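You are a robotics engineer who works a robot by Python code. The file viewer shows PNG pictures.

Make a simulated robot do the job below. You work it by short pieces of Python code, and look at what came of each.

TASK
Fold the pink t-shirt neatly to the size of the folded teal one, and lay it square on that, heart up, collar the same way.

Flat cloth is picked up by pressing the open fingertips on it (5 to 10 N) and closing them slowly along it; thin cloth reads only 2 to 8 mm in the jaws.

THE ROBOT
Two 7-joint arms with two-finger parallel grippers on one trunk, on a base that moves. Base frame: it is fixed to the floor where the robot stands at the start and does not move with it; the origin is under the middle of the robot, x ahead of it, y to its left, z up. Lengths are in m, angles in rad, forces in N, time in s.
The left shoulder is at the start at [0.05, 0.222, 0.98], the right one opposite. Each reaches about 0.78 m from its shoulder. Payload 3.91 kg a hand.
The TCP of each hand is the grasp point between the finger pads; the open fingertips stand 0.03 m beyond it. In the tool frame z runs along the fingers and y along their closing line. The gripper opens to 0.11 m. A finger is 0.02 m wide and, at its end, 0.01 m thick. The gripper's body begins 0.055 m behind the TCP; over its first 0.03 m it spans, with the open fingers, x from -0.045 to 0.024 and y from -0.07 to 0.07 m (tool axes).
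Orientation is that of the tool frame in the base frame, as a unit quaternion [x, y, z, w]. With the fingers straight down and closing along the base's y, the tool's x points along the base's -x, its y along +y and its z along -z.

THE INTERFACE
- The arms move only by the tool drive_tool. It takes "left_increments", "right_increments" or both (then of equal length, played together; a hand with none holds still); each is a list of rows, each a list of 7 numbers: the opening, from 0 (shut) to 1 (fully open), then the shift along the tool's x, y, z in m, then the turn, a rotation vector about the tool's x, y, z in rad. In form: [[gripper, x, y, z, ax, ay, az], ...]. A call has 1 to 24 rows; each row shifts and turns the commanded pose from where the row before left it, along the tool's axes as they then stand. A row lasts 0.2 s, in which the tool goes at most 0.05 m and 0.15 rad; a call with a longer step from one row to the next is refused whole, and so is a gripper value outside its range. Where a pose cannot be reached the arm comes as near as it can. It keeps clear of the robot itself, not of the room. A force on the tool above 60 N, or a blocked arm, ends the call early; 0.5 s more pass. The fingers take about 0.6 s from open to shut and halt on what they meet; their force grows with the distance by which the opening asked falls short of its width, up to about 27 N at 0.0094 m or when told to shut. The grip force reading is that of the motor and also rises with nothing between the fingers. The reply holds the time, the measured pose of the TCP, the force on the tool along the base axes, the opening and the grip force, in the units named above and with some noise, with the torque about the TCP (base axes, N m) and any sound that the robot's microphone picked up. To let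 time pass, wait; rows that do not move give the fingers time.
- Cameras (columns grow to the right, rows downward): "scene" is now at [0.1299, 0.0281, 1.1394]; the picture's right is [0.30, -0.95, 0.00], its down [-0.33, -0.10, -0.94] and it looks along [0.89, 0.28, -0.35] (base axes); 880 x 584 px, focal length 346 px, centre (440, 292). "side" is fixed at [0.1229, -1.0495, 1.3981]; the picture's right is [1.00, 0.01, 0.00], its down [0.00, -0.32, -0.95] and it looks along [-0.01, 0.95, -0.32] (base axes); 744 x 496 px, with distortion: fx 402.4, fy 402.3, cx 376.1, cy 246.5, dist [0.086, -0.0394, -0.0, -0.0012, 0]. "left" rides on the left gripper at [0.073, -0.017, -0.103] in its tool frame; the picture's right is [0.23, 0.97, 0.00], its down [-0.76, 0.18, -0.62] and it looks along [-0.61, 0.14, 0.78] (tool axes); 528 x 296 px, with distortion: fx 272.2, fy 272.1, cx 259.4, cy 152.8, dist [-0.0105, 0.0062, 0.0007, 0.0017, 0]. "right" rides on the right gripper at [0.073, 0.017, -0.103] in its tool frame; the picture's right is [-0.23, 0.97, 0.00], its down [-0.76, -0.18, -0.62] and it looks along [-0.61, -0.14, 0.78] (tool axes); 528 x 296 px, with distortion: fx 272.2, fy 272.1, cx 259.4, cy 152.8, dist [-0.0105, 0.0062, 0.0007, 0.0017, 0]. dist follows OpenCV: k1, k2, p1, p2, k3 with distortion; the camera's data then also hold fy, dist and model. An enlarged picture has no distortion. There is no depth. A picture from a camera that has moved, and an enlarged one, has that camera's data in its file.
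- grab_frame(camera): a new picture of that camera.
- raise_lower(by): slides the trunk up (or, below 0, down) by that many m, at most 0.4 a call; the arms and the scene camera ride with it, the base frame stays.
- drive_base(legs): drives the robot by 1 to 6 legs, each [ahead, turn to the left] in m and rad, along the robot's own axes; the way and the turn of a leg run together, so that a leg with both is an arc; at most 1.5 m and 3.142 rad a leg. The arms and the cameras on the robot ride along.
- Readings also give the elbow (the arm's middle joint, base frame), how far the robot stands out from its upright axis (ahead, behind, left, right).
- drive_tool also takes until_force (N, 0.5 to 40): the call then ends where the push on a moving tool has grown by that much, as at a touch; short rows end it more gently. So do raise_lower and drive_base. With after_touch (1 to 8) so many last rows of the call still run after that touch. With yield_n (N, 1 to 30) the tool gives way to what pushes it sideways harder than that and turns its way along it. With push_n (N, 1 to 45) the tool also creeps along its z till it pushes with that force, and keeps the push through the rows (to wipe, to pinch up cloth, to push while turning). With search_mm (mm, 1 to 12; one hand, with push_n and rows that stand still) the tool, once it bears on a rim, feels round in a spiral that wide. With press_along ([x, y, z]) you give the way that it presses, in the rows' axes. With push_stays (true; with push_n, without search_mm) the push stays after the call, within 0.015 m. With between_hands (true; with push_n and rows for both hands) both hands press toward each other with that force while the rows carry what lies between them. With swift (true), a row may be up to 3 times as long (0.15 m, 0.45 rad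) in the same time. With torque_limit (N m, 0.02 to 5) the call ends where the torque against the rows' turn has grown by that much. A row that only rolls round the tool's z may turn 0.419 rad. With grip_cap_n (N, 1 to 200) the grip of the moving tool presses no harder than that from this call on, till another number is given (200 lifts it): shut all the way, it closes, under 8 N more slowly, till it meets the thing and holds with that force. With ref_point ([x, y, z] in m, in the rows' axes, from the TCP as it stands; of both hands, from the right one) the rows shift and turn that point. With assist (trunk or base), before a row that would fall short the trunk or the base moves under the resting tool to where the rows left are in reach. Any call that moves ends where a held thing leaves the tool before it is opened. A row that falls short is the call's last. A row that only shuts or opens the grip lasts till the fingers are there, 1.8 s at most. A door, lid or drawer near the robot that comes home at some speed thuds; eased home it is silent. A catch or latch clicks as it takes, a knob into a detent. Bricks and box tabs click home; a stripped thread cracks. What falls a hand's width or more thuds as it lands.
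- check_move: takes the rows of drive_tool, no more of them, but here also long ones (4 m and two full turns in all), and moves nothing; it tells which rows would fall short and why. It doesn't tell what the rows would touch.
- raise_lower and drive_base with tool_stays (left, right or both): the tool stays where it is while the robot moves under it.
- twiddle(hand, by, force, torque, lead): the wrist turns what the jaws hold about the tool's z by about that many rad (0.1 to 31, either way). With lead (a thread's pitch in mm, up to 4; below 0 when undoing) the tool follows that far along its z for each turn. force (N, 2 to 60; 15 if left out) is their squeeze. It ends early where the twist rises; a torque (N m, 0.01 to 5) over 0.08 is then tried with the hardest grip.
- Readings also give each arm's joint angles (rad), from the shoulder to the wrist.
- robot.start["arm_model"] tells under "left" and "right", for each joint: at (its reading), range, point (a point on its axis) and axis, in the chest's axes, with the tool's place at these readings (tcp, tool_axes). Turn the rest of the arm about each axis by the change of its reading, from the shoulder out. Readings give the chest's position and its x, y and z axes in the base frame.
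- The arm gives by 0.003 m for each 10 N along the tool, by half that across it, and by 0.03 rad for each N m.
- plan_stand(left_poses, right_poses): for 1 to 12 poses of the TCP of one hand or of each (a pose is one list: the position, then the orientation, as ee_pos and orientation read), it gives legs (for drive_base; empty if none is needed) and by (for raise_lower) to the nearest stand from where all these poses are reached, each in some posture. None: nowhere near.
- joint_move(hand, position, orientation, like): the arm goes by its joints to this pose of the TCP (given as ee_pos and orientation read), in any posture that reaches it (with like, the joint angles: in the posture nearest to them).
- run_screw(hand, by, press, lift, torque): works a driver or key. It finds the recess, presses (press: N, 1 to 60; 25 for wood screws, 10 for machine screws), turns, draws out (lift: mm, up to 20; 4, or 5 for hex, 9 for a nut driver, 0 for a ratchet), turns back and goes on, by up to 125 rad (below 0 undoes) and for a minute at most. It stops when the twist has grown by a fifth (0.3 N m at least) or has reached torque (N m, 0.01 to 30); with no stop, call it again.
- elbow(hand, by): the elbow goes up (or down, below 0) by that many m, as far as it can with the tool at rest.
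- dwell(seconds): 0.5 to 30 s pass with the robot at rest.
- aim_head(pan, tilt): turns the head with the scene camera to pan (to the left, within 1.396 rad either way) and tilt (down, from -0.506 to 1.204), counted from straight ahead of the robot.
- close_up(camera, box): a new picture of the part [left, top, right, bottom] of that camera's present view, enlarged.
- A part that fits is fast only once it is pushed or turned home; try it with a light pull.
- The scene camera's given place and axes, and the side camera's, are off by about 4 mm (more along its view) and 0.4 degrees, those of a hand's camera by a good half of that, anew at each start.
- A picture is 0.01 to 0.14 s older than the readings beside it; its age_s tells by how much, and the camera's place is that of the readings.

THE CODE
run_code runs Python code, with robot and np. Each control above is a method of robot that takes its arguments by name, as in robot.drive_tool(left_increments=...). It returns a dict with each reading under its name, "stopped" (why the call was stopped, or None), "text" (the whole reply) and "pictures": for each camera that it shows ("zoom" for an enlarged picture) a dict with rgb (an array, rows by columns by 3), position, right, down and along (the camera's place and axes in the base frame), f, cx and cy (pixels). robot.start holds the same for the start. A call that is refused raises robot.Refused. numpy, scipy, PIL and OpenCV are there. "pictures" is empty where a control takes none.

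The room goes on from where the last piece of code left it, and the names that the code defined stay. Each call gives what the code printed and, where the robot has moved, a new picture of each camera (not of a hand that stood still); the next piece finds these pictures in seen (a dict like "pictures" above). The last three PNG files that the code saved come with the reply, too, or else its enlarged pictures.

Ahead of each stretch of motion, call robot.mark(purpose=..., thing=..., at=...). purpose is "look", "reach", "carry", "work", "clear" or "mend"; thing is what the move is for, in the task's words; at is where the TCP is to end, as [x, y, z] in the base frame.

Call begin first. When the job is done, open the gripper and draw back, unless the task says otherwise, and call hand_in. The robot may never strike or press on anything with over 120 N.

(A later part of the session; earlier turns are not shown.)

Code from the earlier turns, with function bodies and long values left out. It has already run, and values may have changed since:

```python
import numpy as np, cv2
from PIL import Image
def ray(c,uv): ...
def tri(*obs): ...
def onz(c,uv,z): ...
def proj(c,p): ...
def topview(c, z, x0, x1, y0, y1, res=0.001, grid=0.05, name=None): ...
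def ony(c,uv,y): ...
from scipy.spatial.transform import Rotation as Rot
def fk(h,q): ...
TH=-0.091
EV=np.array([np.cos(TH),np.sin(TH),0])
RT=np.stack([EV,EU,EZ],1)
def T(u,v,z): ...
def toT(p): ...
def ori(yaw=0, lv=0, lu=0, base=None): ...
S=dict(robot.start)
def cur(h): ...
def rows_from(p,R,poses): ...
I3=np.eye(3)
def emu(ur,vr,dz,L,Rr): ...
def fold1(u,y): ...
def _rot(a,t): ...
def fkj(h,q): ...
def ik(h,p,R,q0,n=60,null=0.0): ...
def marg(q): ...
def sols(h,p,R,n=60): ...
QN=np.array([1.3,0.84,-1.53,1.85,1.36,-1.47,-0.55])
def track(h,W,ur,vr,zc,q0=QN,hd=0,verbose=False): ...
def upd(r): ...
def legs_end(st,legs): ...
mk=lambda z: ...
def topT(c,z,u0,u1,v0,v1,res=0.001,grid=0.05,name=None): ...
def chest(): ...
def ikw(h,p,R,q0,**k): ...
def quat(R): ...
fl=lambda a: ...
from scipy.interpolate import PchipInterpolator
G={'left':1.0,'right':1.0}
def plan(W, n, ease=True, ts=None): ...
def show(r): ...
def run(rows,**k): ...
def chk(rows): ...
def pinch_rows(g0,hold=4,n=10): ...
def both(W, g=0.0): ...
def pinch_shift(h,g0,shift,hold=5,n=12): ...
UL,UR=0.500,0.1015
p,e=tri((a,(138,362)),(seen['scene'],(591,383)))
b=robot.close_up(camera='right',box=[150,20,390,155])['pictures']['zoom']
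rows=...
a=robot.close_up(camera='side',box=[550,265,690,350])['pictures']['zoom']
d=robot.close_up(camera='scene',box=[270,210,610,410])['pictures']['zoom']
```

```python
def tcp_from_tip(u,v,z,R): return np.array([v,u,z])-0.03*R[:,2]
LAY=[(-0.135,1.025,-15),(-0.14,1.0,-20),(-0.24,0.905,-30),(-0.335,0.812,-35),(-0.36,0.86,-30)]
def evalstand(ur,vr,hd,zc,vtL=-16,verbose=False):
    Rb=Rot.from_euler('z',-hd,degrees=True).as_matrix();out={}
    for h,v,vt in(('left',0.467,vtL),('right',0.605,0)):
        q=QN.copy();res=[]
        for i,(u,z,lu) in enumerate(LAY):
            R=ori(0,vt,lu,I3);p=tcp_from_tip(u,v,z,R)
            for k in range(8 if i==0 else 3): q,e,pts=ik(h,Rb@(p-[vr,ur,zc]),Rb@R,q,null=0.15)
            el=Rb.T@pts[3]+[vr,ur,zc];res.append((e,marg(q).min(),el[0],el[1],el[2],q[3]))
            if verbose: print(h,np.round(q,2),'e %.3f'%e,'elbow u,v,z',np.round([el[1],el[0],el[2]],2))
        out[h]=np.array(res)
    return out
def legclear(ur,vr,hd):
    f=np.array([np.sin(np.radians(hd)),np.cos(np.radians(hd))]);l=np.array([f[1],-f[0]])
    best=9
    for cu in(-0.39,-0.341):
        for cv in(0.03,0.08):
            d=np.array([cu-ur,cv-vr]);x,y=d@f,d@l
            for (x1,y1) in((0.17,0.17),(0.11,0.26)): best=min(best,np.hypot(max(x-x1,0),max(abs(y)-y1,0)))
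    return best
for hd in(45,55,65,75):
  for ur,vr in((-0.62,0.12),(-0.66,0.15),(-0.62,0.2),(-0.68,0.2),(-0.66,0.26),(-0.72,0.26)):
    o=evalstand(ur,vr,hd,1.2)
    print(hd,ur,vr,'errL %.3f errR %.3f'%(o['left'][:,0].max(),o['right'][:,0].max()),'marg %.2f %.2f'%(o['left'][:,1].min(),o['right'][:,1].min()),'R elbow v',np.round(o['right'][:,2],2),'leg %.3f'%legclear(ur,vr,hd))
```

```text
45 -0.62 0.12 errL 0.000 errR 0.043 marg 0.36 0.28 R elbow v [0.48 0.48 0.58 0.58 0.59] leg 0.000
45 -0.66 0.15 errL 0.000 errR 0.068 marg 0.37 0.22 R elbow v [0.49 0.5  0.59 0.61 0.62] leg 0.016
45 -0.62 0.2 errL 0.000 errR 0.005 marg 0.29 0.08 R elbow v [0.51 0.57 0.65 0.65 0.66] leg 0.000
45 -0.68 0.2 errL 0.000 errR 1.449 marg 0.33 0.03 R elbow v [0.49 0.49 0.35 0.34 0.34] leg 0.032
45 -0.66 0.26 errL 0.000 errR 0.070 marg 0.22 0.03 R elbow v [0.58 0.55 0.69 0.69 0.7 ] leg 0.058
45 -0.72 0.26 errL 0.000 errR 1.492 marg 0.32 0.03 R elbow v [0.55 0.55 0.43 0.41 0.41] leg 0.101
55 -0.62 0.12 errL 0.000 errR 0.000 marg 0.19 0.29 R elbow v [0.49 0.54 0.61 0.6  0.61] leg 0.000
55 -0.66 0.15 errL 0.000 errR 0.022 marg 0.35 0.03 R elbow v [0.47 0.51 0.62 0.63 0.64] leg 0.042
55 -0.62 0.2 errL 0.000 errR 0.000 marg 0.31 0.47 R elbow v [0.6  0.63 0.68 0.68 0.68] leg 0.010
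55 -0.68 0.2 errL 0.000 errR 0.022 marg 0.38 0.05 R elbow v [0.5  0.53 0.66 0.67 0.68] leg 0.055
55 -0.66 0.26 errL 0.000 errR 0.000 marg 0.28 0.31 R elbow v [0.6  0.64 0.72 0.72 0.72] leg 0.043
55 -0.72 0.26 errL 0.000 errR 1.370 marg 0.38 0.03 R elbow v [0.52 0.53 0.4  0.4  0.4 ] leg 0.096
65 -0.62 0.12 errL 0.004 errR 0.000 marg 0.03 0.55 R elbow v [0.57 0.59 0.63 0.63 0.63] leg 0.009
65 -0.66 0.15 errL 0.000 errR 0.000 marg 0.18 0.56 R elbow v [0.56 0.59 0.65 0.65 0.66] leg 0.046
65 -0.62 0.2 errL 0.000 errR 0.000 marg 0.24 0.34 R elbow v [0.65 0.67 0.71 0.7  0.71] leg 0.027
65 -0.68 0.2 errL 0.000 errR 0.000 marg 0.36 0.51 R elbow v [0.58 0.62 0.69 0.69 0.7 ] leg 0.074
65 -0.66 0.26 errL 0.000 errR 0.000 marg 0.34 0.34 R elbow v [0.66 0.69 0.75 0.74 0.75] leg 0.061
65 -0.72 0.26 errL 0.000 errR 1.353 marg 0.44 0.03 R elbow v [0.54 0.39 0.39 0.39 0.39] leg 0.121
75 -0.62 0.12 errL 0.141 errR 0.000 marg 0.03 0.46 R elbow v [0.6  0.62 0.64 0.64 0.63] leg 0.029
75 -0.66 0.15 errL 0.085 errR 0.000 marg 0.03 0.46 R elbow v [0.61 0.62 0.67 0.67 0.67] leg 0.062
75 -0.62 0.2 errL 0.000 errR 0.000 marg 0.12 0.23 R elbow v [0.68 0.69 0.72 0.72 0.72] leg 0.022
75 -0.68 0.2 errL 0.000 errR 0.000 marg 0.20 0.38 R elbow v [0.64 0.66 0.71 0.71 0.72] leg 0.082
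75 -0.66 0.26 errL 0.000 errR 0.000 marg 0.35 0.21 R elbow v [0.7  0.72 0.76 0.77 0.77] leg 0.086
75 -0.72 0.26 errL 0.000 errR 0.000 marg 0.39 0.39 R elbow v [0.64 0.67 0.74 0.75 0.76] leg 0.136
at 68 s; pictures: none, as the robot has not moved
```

```python
LAY=[(-0.135,1.025,-42),(-0.14,1.0,-42),(-0.24,0.905,-40),(-0.335,0.812,-35),(-0.36,0.86,-30)]
def evalstand(ur,vr,hd,zc,vtL=-20,vtR=-5,verbose=False):
    Rb=Rot.from_euler('z',-hd,degrees=True).as_matrix();out={}
    for h,v,vt in(('left',0.471,vtL),('right',0.605,vtR)):
        q=np.array([1.3,0.6,-1.5,1.2,1.0,-1.2,1.0]);res=[]
        for i,(u,z,lu) in enumerate(LAY):
            R=ori(0,vt,lu,I3);p=tcp_from_tip(u,v,z,R)
            for k in range(8 if i==0 else 3): q,e,pts=ik(h,Rb@(p-[vr,ur,zc]),Rb@R,q,null=0.1)
            el=Rb.T@pts[3]+[vr,ur,zc];res.append((e,marg(q).min(),el[0],el[1],el[2],q[3]))
            if verbose: print(h,np.round(q,2),'e %.3f'%e,'elbow u,v,z',np.round([el[1],el[0],el[2]],2))
        out[h]=np.array(res)
    return out
for hd in(55,62,70):
  for ur,vr in((-0.68,0.08),(-0.68,0.12),(-0.71,0.11),(-0.71,0.15),(-0.74,0.13)):
    o=evalstand(ur,vr,hd,1.23)
    print(hd,ur,vr,'errL %.3f errR %.3f'%(o['left'][:,0].max(),o['right'][:,0].max()),'q4min %.2f %.2f'%(o['left'][:,5].min(),o['right'][:,5].min()),'R elbow v',np.round(o['right'][:,2],2),'leg %.3f'%legclear(ur,vr,hd))
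def W2(g,u,v,z,vt,lu=0,yaw=-1):
    R=ori(yaw,vt,lu);return (g,T(u,v,z)-0.03*R[:,2],R)
WL=[W2(0.55,0.40,0.23,0.86,-12,0,-35),W2(0.55,0.310,0.188,0.80,-20),W2(0.55,0.310,0.188,0.758,-20),W2(0,0.310,0.188,0.90,-20)]
WR=[W2(0.55,0.21,0.335,0.86,0,0,35),W2(0.55,0.308,0.3215,0.80,-5),W2(0.55,0.308,0.3215,0.756,-5),W2(0,0.308,0.3215,0.90,-5)]
chk({'left_increments':rows_from(*cur('left'),WL),'right_increments':rows_from(*cur('right'),WR)})
```

```text
55 -0.68 0.08 errL 0.000 errR 0.000 q4min 0.99 0.63 R elbow v [0.49 0.5  0.54 0.54 0.56] leg 0.054
55 -0.68 0.12 errL 0.000 errR 0.000 q4min 1.24 0.85 R elbow v [0.54 0.54 0.58 0.58 0.59] leg 0.053
55 -0.71 0.11 errL 0.000 errR 0.000 q4min 1.12 0.43 R elbow v [0.49 0.49 0.56 0.56 0.58] leg 0.084
55 -0.71 0.15 errL 0.000 errR 0.000 q4min 1.34 0.70 R elbow v [0.54 0.54 0.59 0.6  0.61] leg 0.086
55 -0.74 0.13 errL 0.000 errR 1.440 q4min 1.12 0.06 R elbow v [0.45 0.45 0.39 0.39 0.27] leg 0.114
62 -0.68 0.08 errL 0.022 errR 0.000 q4min 0.79 0.92 R elbow v [0.53 0.53 0.56 0.56 0.57] leg 0.063
62 -0.68 0.12 errL 0.000 errR 0.000 q4min 1.10 1.09 R elbow v [0.57 0.57 0.6  0.6  0.61] leg 0.063
62 -0.71 0.11 errL 0.000 errR 0.000 q4min 0.90 0.82 R elbow v [0.54 0.54 0.58 0.58 0.6 ] leg 0.091
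62 -0.71 0.15 errL 0.000 errR 0.000 q4min 1.17 0.98 R elbow v [0.58 0.58 0.61 0.62 0.63] leg 0.090
62 -0.74 0.13 errL 0.000 errR 0.000 q4min 0.90 0.60 R elbow v [0.52 0.53 0.58 0.59 0.61] leg 0.122
70 -0.68 0.08 errL 0.172 errR 0.000 q4min 0.46 1.15 R elbow v [0.56 0.56 0.58 0.58 0.59] leg 0.085
70 -0.68 0.12 errL 0.010 errR 0.000 q4min 0.85 1.29 R elbow v [0.6  0.6  0.62 0.62 0.63] leg 0.073
70 -0.71 0.11 errL 0.044 errR 0.000 q4min 0.56 1.08 R elbow v [0.57 0.57 0.6  0.6  0.62] leg 0.104
70 -0.71 0.15 errL 0.000 errR 0.000 q4min 0.93 1.21 R elbow v [0.61 0.61 0.63 0.64 0.65] leg 0.104
70 -0.74 0.13 errL 0.000 errR 0.000 q4min 0.55 0.94 R elbow v [0.57 0.57 0.61 0.61 0.63] leg 0.132
every row is in reach
at 68 s; pictures: scene, side
```

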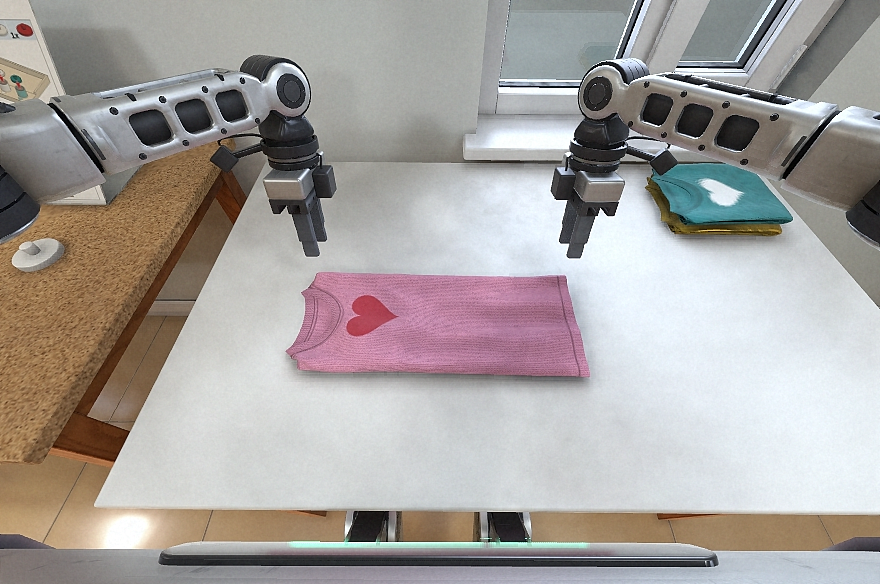

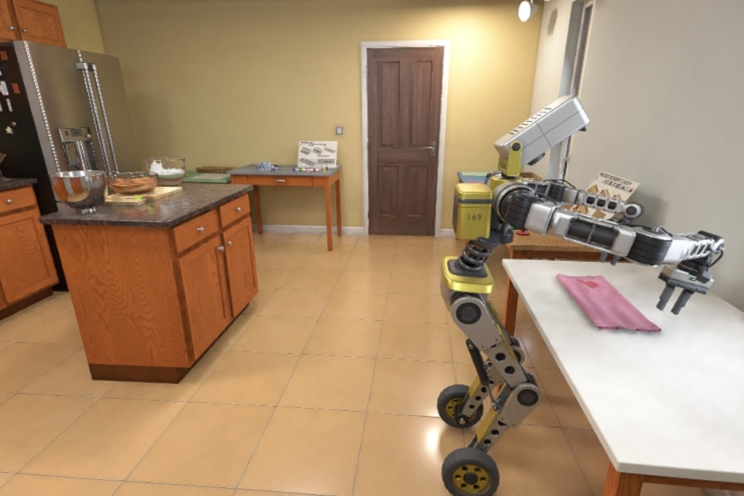

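```python
robot.mark(purpose='reach',thing='pink t-shirt',at=fl(T(0.310,0.178,0.79)))
WL=[W2(0.45,0.41,0.235,0.835,-10,0,-38),W2(0.55,0.312,0.188,0.80,-20)]
WR=[W2(0.45,0.20,0.34,0.835,3,0,38),W2(0.55,0.306,0.3215,0.80,-5)]
rows=plan({'left':WL,'right':WR},17,ts=[0.55,1])
if chk(rows): r=run(rows)
L=seen['left'] if 'left' not in r['pictures'] else r['pictures']['left']
L=robot.grab_frame(camera='left')['pictures']['left'];Rr=robot.grab_frame(camera='right')['pictures']['right']
a=topT(L,0.762,0.2,0.42,0.12,0.38,0.0005,0.02);b=topT(Rr,0.762,0.2,0.42,0.12,0.38,0.0005,0.02)
Image.fromarray(np.hstack([a,b])).save('a.png')
Image.fromarray(robot.close_up(camera='side',box=[540,190,700,340])['pictures']['zoom']['rgb']).save('b.png')
```

```text
every row is in reach
t 71.8 stopped None
left [0.312  0.1777 0.8282] F [0.6, 0.0, 0.3] open 0.0614 gf 0.0 q [ 1.11  0.29 -1.62  2.13  0.76 -1.74  1.77]
right [0.3059 0.3193 0.8302] F [-0.9, 0.9, -0.1] open 0.0601 gf 0.0 q [ 1.31  0.22 -1.56  1.46  1.24 -1.47  1.28]
["left joints allow a turn about the tool's z of: [5.411, -1.571]", "right joints allow a turn about the tool's z of: [2.269, -4.189]"]
at 72 s; pictures: scene, right, left, side, a.png, b.png
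```

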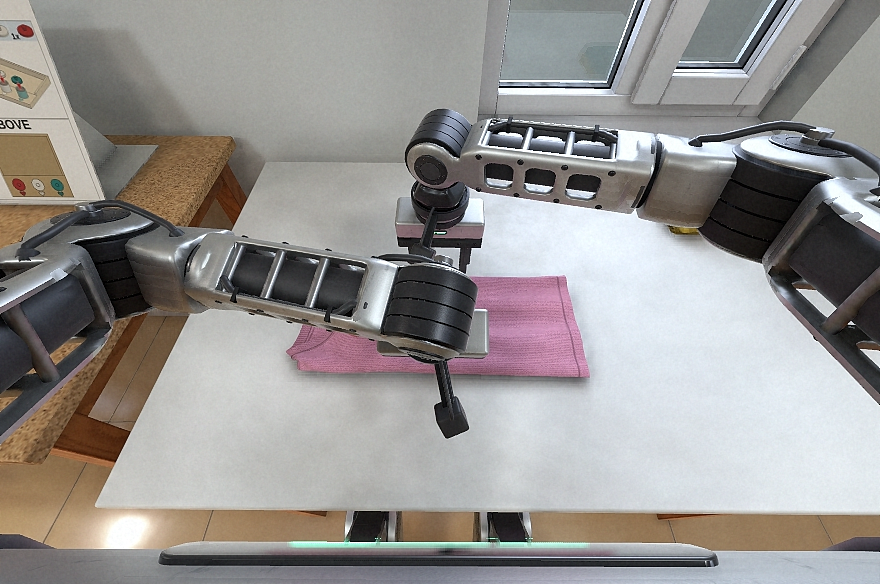

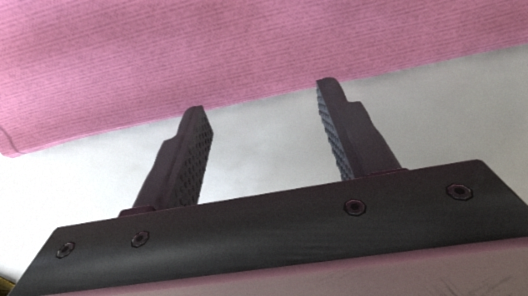

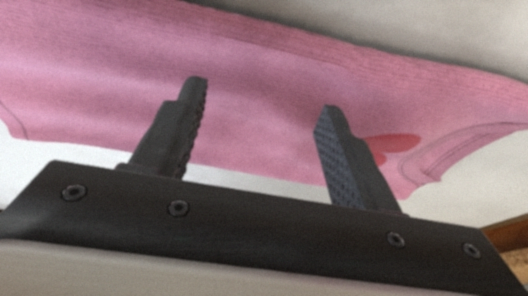

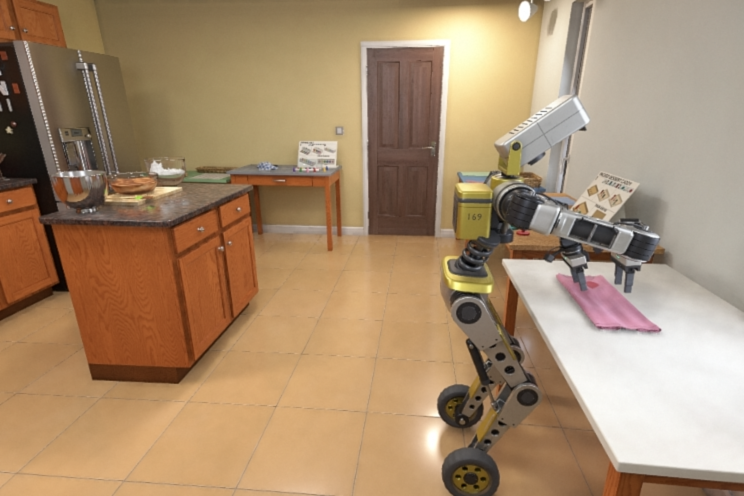

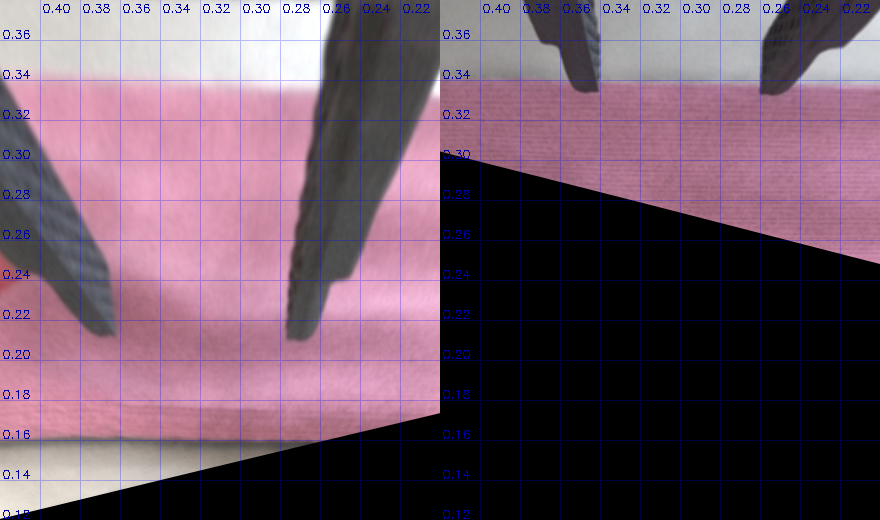

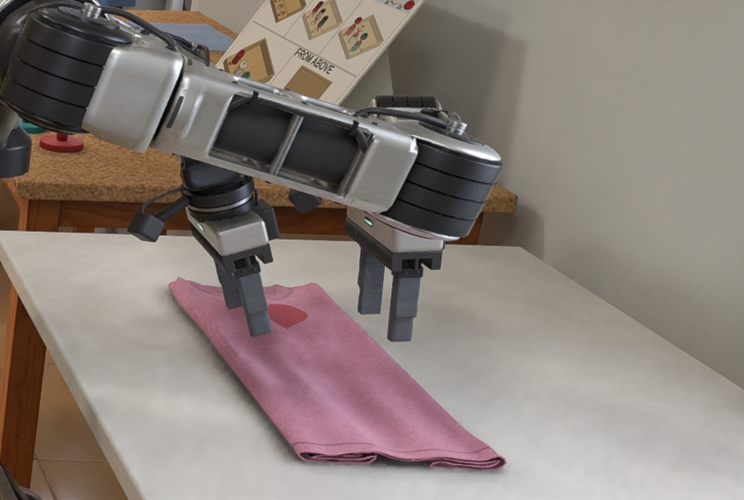

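```python
rows=plan({'left':[W2(0.57,0.310,0.185,0.763,-20)],'right':[W2(0.57,0.308,0.319,0.760,-5)]},5)
r=run(rows)
robot.mark(purpose='work',thing='pink t-shirt',at=fl(T(0.310,0.176,0.786)))
pr=pinch_rows(0.57,hold=6,n=14)
r=run({'left_increments':pr,'right_increments':pr},push_n=9)
b=robot.close_up(camera='right',box=[150,30,390,165])['pictures']['zoom']
b2=robot.close_up(camera='left',box=[150,20,390,155])['pictures']['zoom']
a=robot.close_up(camera='side',box=[550,260,680,345])['pictures']['zoom']
```

```text
t 73.2 stopped None
left [0.3098 0.1748 0.7919] F [0.3, 0.4, 1.1] open 0.0614 gf 0.1 q [ 1.07  0.29 -1.7   2.08  0.68 -1.66  1.78]
right [0.3081 0.3157 0.7896] F [1.5, 2.0, 1.9] open 0.0632 gf 0.1 q [ 1.24  0.2  -1.6   1.42  1.18 -1.4   1.28]
["left joints allow a turn about the tool's z of: [5.061, -2.094]", "right joints allow a turn about the tool's z of: [2.269, -4.189]"]
t 85.2 stopped None
left [0.3094 0.1788 0.7845] F [-0.8, 1.7, 9.4] open 0.0074 gf 6.9 q [ 1.05  0.29 -1.7   2.05  0.66 -1.64  1.77]
right [0.3087 0.3175 0.7851] F [1.1, 2.3, 9.2] open 0.0087 gf 10.7 q [ 1.23  0.19 -1.59  1.4   1.18 -1.4   1.27]
["left joints allow a turn about the tool's z of: [4.887, -2.094]", "right joints allow a turn about the tool's z of: [2.269, -4.189]"]
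at 85 s; pictures: scene, right, left, side, 091_zoom.png, 092_zoom.png, 093_zoom.png
```

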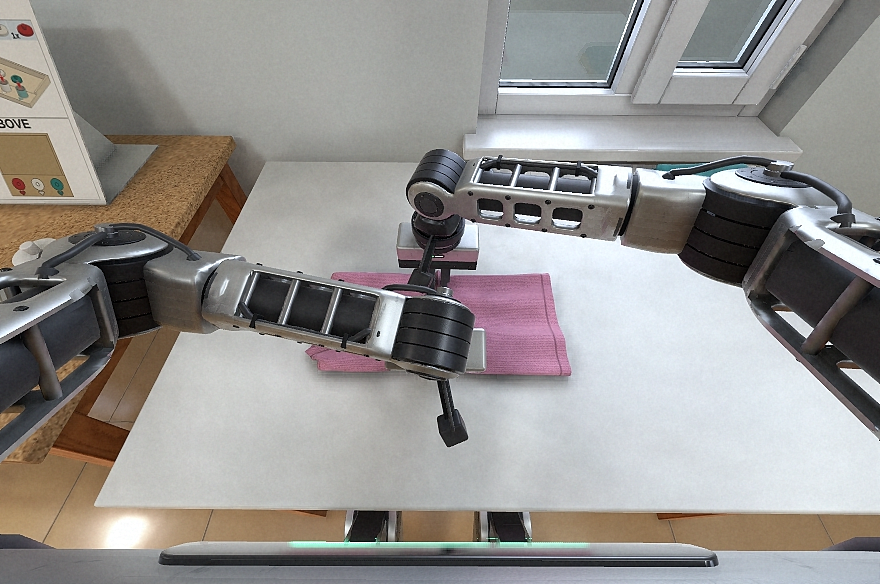

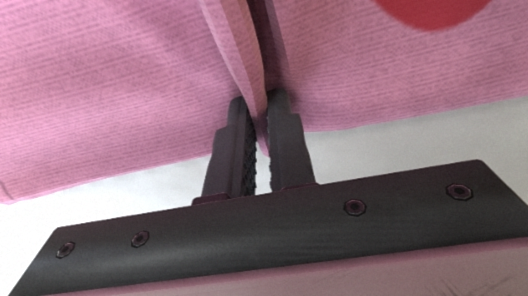

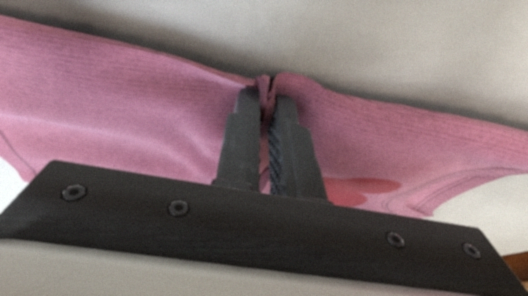

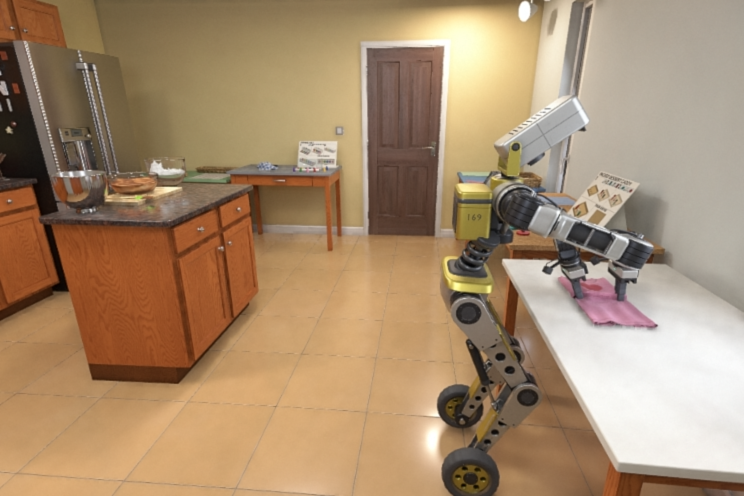

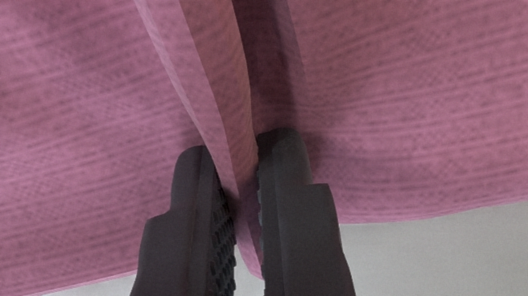

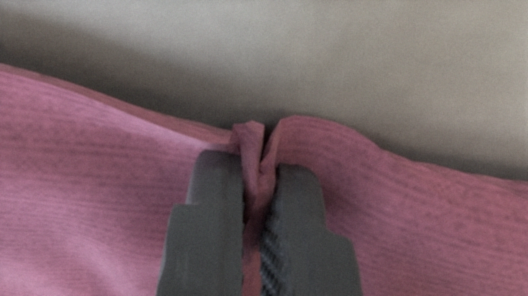

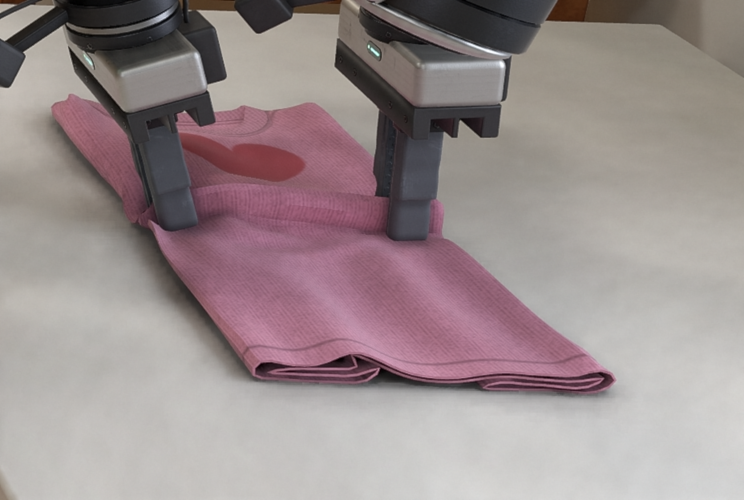

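```python
def tips(h):
    p,R=cur(h);return toT(p+0.03*R[:,2])
print(tips('left'),tips('right'))
robot.mark(purpose='carry',thing='pink t-shirt',at=fl(T(0.31,0.179,1.05)))
rows=plan({'left':[W2(0,0.3095,0.188,0.915,-20)],'right':[W2(0,0.3085,0.320,0.914,-5)]},12)
if chk(rows): r=run(rows)
a=robot.close_up(camera='side',box=[530,220,700,345])['pictures']['zoom']
```

```text
[0.3093 0.1892 0.7564] [0.3089 0.32   0.7552]
every row is in reach
t 88.1 stopped None
left [0.3097 0.1788 0.9402] F [0.9, 0.2, -1.2] open 0.0068 gf 4.8 q [ 1.53  0.26 -1.54  2.2   1.23 -1.73  1.9 ]
right [0.3081 0.3172 0.9407] F [1.6, 3.6, -1.3] open 0.0084 gf 9.8 q [ 1.48  0.22 -1.43  1.52  1.4  -1.67  1.3 ]
["left joints allow a turn about the tool's z of: [4.887, -1.222]", "right joints allow a turn about the tool's z of: [1.745, -4.189]"]
at 88 s; pictures: scene, right, left, side, 097_zoom.png
```

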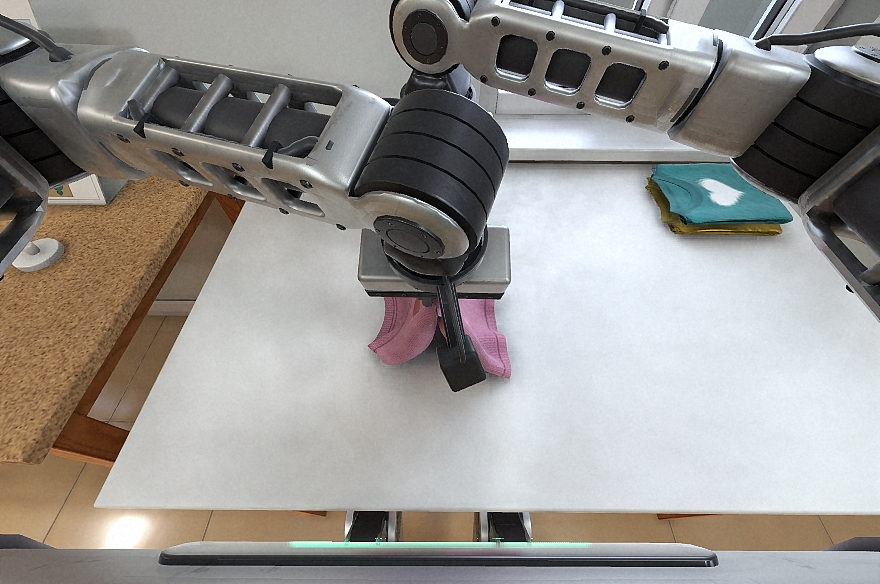

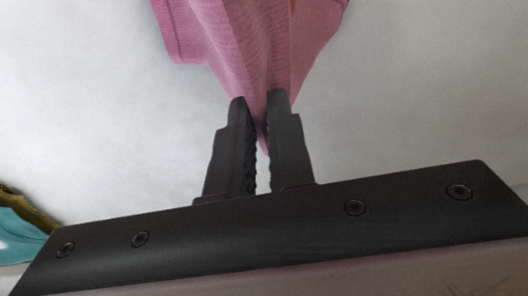

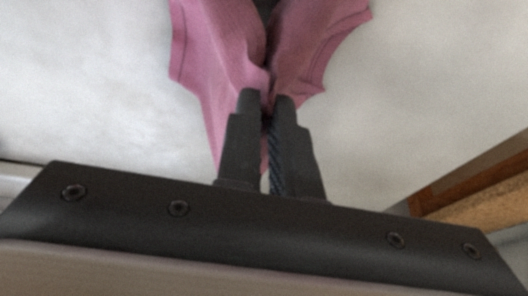

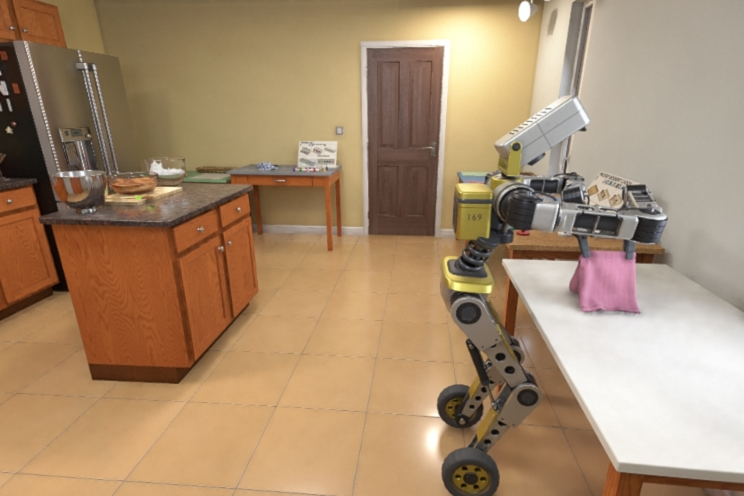

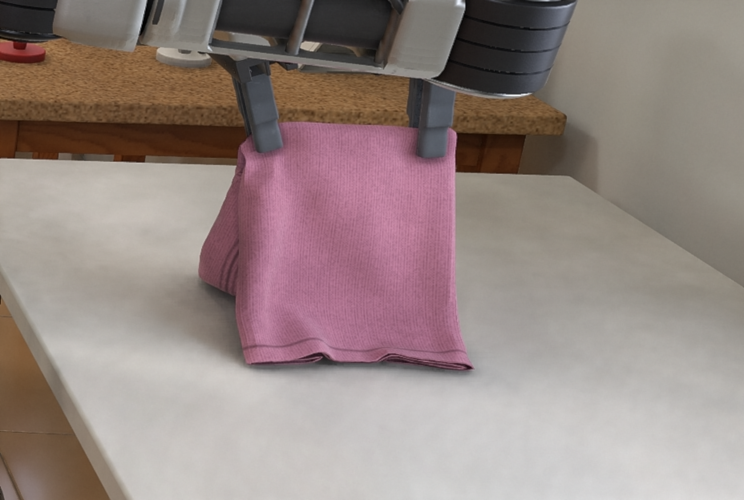

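```python
r=upd(robot.raise_lower(by=0.11));show(r);print(r['chest position'],r['trunk travel left (down, up)'])
a=robot.close_up(camera='side',box=[530,190,700,325])['pictures']['zoom']
b2=robot.close_up(camera='left',box=[150,0,390,135])['pictures']['zoom']
b3=robot.close_up(camera='scene',box=[330,250,560,430])['pictures']['zoom']
```

```text
t 91.0 stopped the arm was blocked (the scanner: something stands in the trunk's way); the commanded pose is now the measured one
left [0.3097 0.1782 0.9806] F [0.8, 0.1, -0.4] open 0.0068 gf 4.1 q [ 1.53  0.26 -1.54  2.21  1.23 -1.73  1.9 ]
right [0.3084 0.317  0.9811] F [1.2, 0.8, 1.1] open 0.0084 gf 10.5 q [ 1.48  0.22 -1.43  1.52  1.4  -1.67  1.3 ]
[0.508, 0.317, 1.1602] [-0.403, 0.079]
at 91 s; pictures: scene, right, left, side, 100_zoom.png, 101_zoom.png, 102_zoom.png
```

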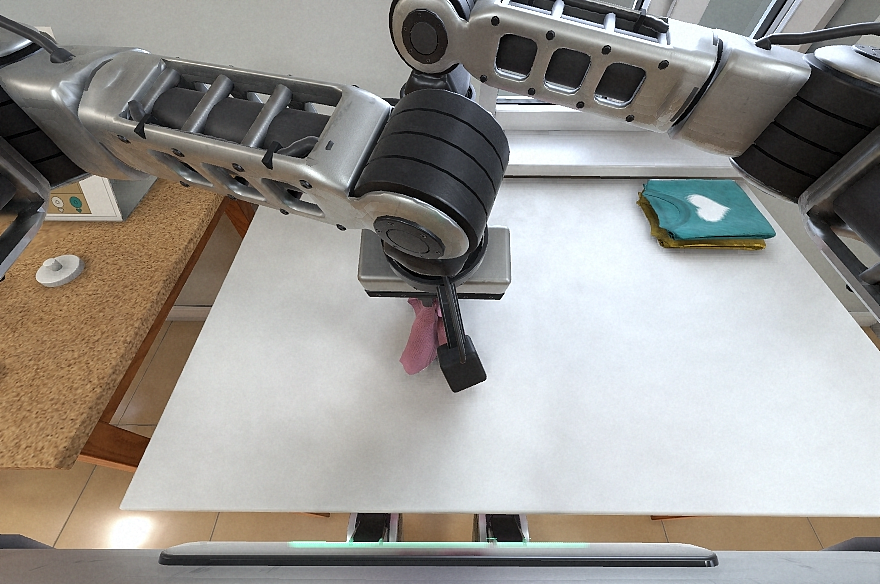

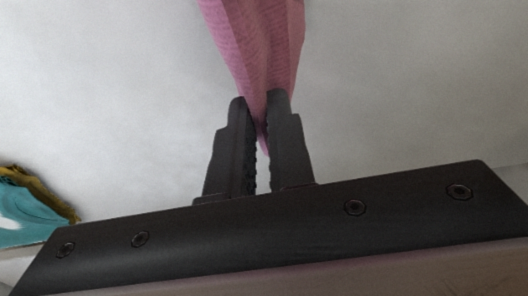

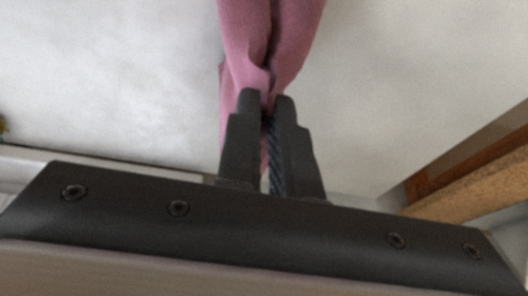

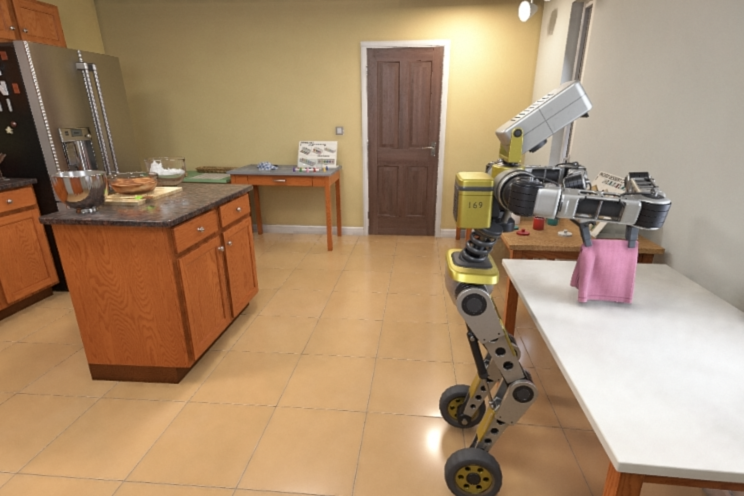

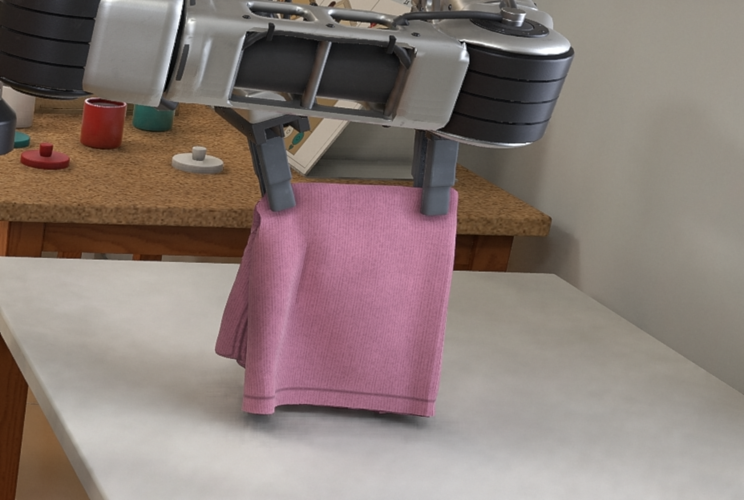

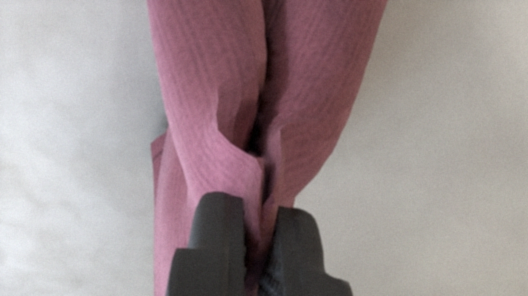

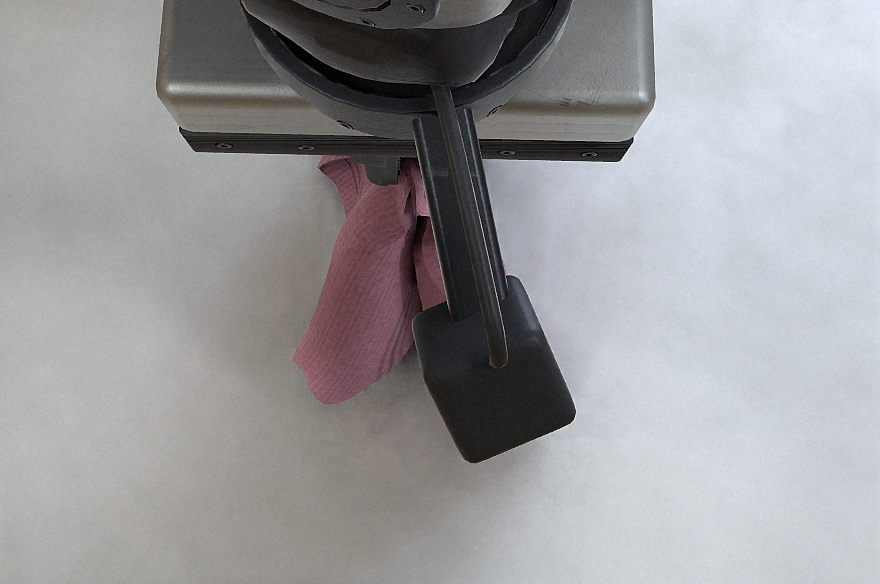

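```python
SEP=0.131;VT={'left':-20,'right':-5}
def pair_pose(h,w,sep=None):
    u,v,z,psi,lu=w[:5];Rz=Rot.from_euler('z',psi,degrees=True).as_matrix()
    R=Rz@ori(0,VT[h],lu);tip=T(u,v,z)+(Rz@EV)*(sep or SEP)/2*(1 if h=='right' else -1)
    return tip-0.03*R[:,2],R
def pair_now():
    l,r_=tips('left'),tips('right');c=(l+r_)/2;psi=np.degrees(np.arctan2(r_[0]-l[0],r_[1]-l[1]))
    Rz=Rot.from_euler('z',psi,degrees=True).as_matrix();y=RT.T@Rz.T@cur('right')[1][:,1]
    return np.array([c[0],c[1],c[2],psi,np.degrees(np.arctan2(-y[2],y[1]))]),np.linalg.norm(l-r_),(r_-l)[2]
def plan_pair(W,n,ts=None,ease=True,g=None):
    w0=pair_now()[0];A=np.array([w0]+[list(w[:5]) for w in W],float)
    if ts is None:
        D=np.diff(A,axis=0);d=np.linalg.norm(D[:,:3],axis=1)+0.15*np.radians(np.abs(D[:,3:]).max(1))+1e-4;t=np.r_[0,np.cumsum(d)]
    else: t=np.r_[0,ts]
    t=t/t[-1];s=np.arange(1,n+1)/n
    if ease: s=np.clip(0.3*s+0.7*(3*s**2-2*s**3),0,1)
    X=PchipInterpolator(t,A)(s);gg=np.zeros(n) if g is None else np.interp(s,t,[G['left']]+list(g))
    return {h+'_increments':rows_from(*cur(h),[(gi,)+pair_pose(h,x) for gi,x in zip(gg,X)]) for h in('left','right')}
print(pair_now())
robot.mark(purpose='carry',thing='pink t-shirt',at=fl(T(0.33,0.29,1.02)))
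rows=plan_pair([(0.309,0.256,0.978,-3,0),(0.29,0.32,0.99,-58,-20)],20,ts=[0.22,1])
if chk(rows): r=run(rows)
print(pair_now())
a=robot.close_up(camera='side',box=[530,180,720,325])['pictures']['zoom']
b3=robot.close_up(camera='scene',box=[340,180,600,400])['pictures']['zoom']
```

```text
(array([ 0.309 ,  0.2539,  0.9518, -0.634 ,  0.088 ]), np.float64(0.1313267138282906), np.float64(-0.0011094411019921813))
every row is in reach
t 96.0 stopped None
left [0.3488 0.2722 1.0165] F [0.3, -0.1, 0.0] open 0.0068 gf 4.4 q [ 1.68  0.52 -1.6   2.13  1.18 -1.44  0.57]
right [0.2311 0.3442 1.0184] F [1.8, 2.0, 0.6] open 0.0081 gf 9.5 q [ 1.44  0.53 -1.3   1.81  1.21 -1.58  2.25]
["left joints allow a turn about the tool's z of: [3.665, -2.793]", "right joints allow a turn about the tool's z of: [1.047, -5.236]", 'stops so far: 1']
(array([  0.2898,   0.3202,   0.9902, -58.29  , -20.3285]), np.float64(0.13029368071632558), np.float64(0.0003192545231472943))
at 96 s; pictures: scene, right, left, side, 106_zoom.png, 107_zoom.png
```

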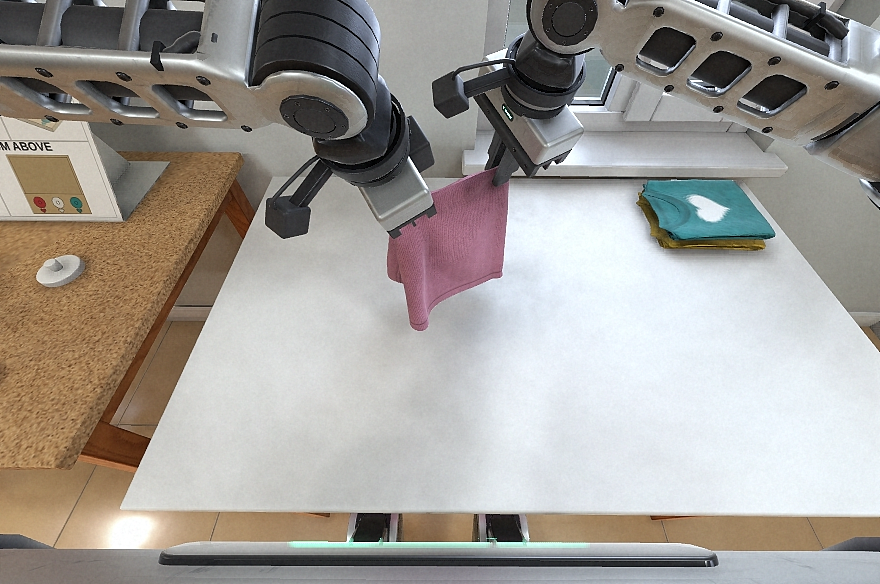

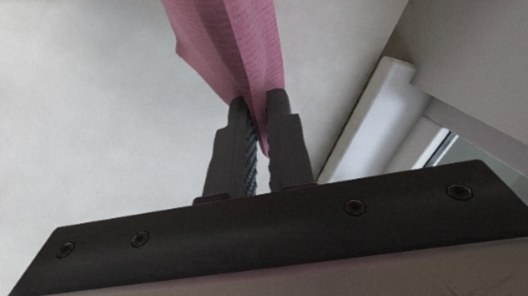

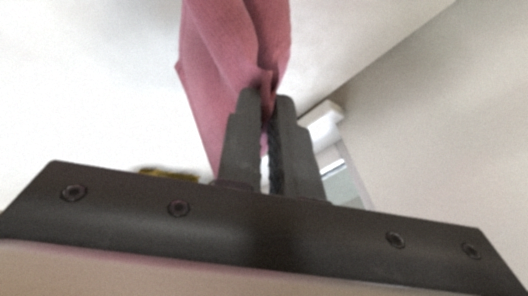

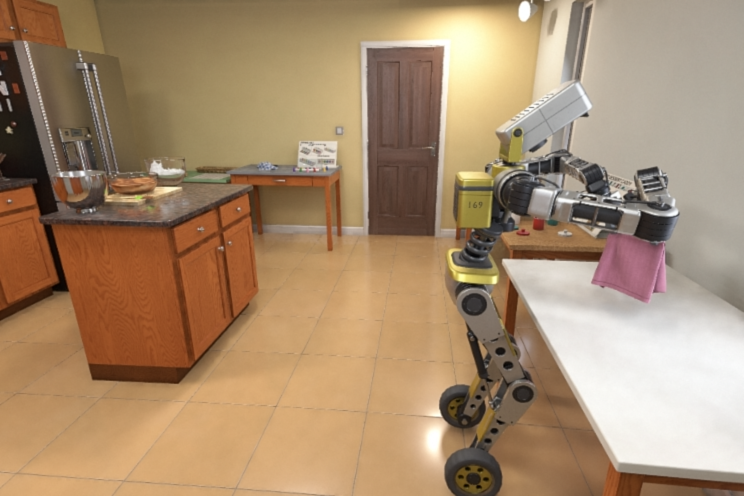

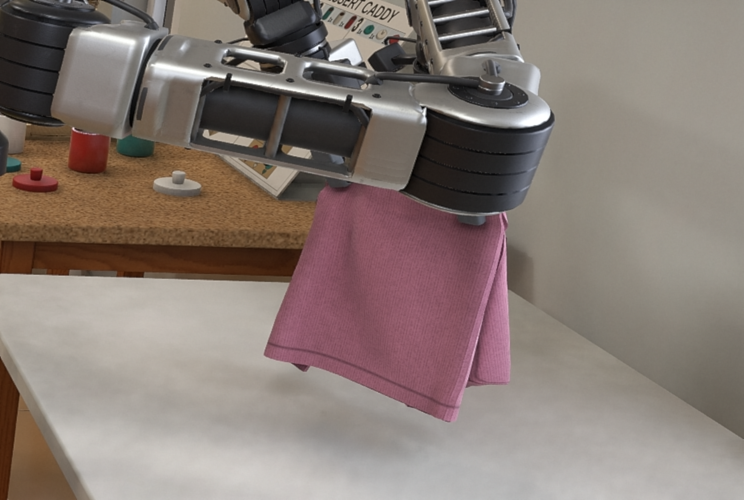

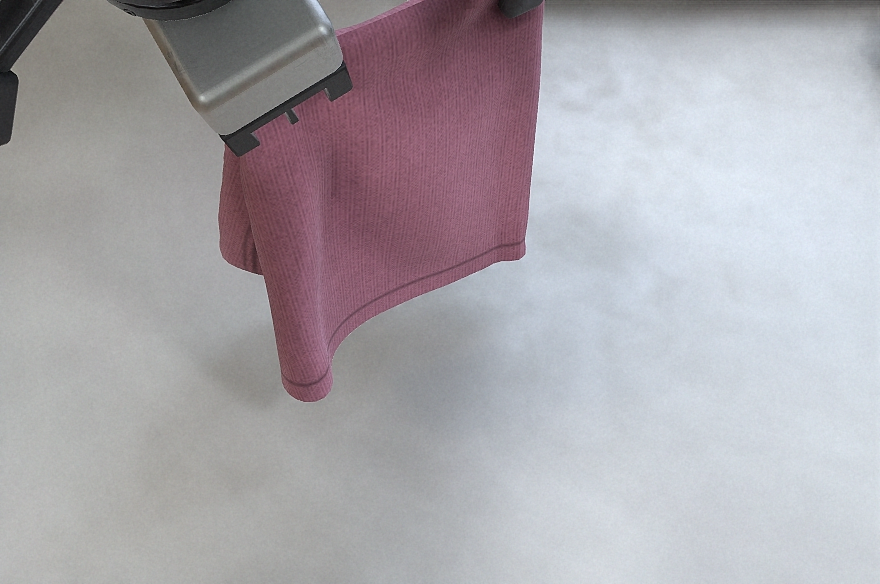

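```python
def baseT():
    x,y,t=S['robot x, y, heading'];q=toT([x,y,0]);return np.array([q[0],q[1],np.degrees(t-TH)])
print(baseT())
robot.mark(purpose='carry',thing='pink t-shirt',at=fl(T(-0.135,0.537,1.05)))
r=upd(robot.drive_base(legs=[[-0.26,0.0],[0.0,-1.565]]));show(r);print(baseT())
```

```text
[ 0.3032 -0.1382 -0.2292]
t 102.0 stopped None
left [-0.1068 -0.3515  1.0169] F [-0.3, -0.6, 0.4] open 0.0065 gf 3.5 q [ 1.68  0.53 -1.6   2.13  1.18 -1.44  0.56]
right [-0.1805 -0.4682  1.0181] F [1.2, -2.6, 0.9] open 0.0077 gf 8.6 q [ 1.44  0.53 -1.3   1.81  1.21 -1.58  2.25]
[  0.3053  -0.4016 -89.0949]
at 102 s; pictures: scene, right, left, side
```

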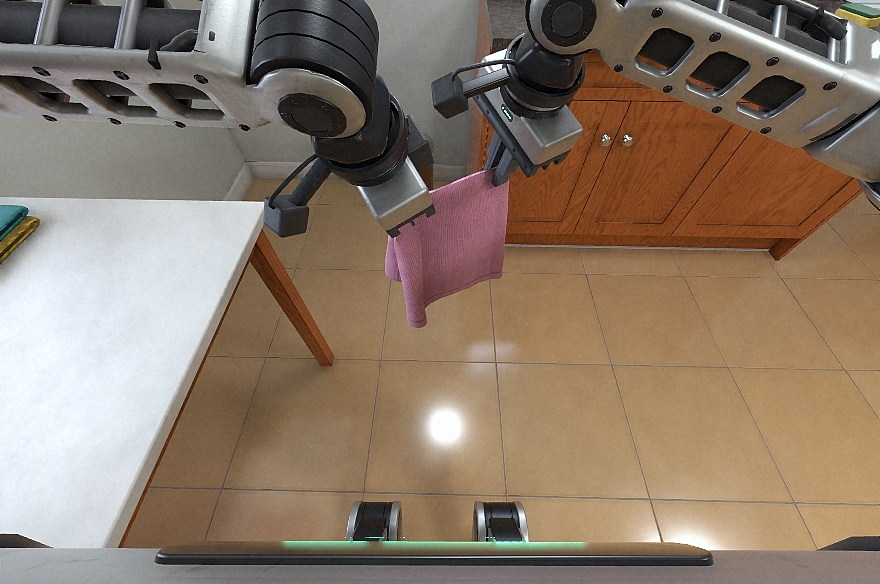

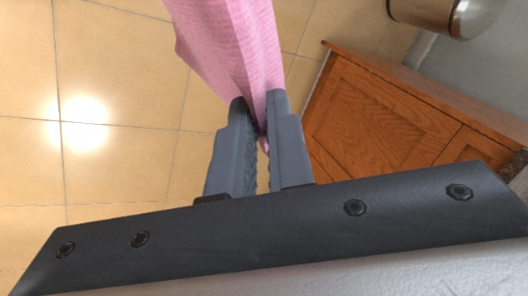

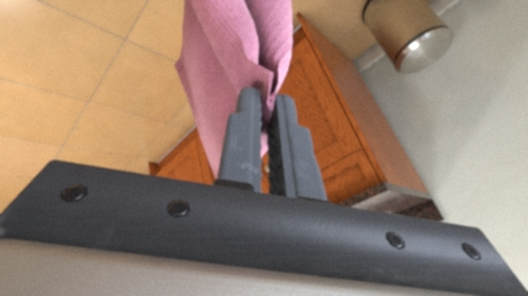

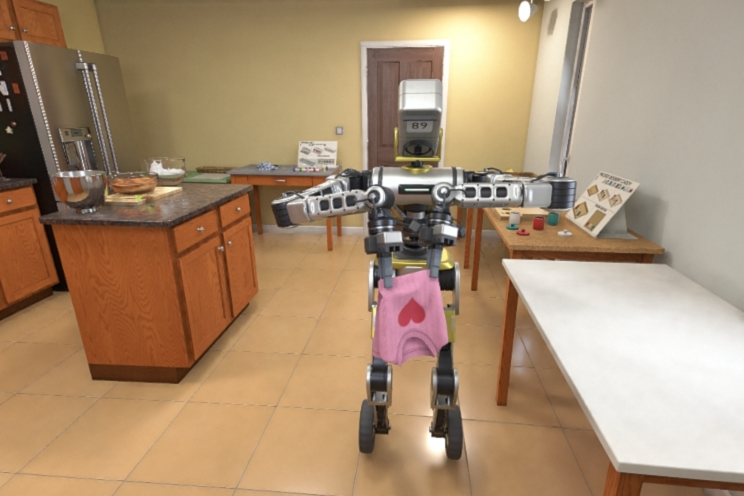

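```python
sc=seen['scene']
for k,uv in {'cab floor L':(507,247),'cab floor R':(778,260),'wall':(440,178),'corner':(252,178),'leg':(333,365),'leg2':(320,365)}.items(): print(k,toT(onz(sc,uv,0)))
print('cab corner',toT(onz(seen['left'],(298,14),0)),toT(onz(seen['right'],(322,42),0)),'bin',toT(onz(seen['left'],(366,20),0)),toT(onz(seen['right'],(388,10),0)))
print('counter',toT(onz(seen['left'],(362,195),0.9)),toT(onz(seen['left'],(440,218),0.9)))
a=robot.close_up(camera='side',box=[340,250,490,375])['pictures']['zoom']
b=robot.close_up(camera='left',box=[190,30,350,120])['pictures']['zoom']
```

```text
cab floor L [-0.9986 -0.7121  0.    ]
cab floor R [-0.9351 -2.0123  0.    ]
wall [-1.5452 -0.3699  0.    ]
corner [-1.5267  0.7389  0.    ]
leg [-0.3592  0.0297  0.    ]
leg2 [-0.3584  0.0807  0.    ]
cab corner [-0.949  -0.5317  0.    ] [-0.9473 -0.54    0.    ] bin [-1.298  -0.3302  0.    ] [-1.2329 -0.3242  0.    ]
counter [-0.8609 -0.5861  0.9   ] [-3.4122 -0.8476  0.9   ]
at 103 s; pictures: 111_zoom.png, 112_zoom.png
```

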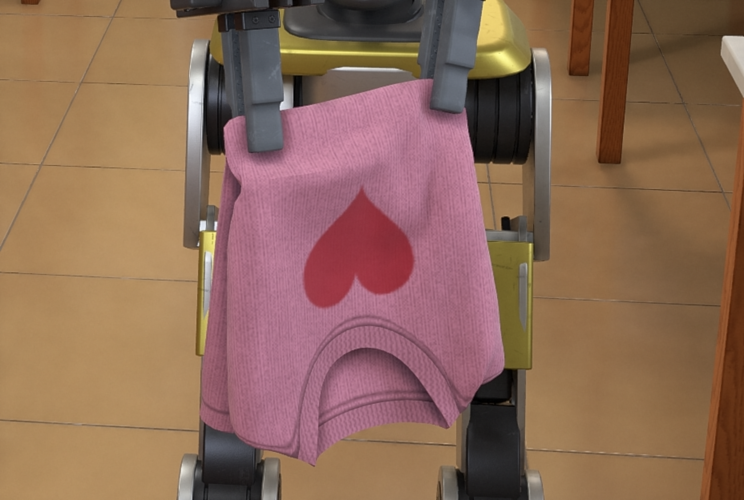

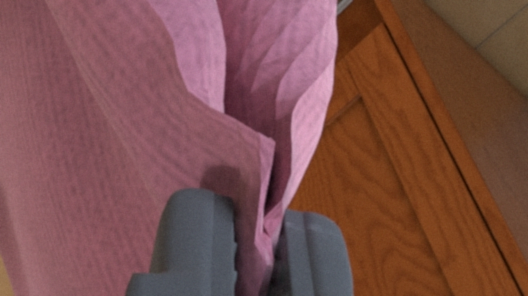

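```python
robot.mark(purpose='look',thing='way round the table',at=fl(S['right_ee_pos']))
r=upd(robot.aim_head(pan=-0.1,tilt=0.55))
print(toT(S['right_elbow']),toT(S['left_elbow']),S['stands out'])
```

```text
[-0.0144 -0.7518  1.132 ] [-0.0047 -0.0407  1.19  ] [0.52, 0.29, 0.41, 0.42]
at 104 s; pictures: scene, side
```

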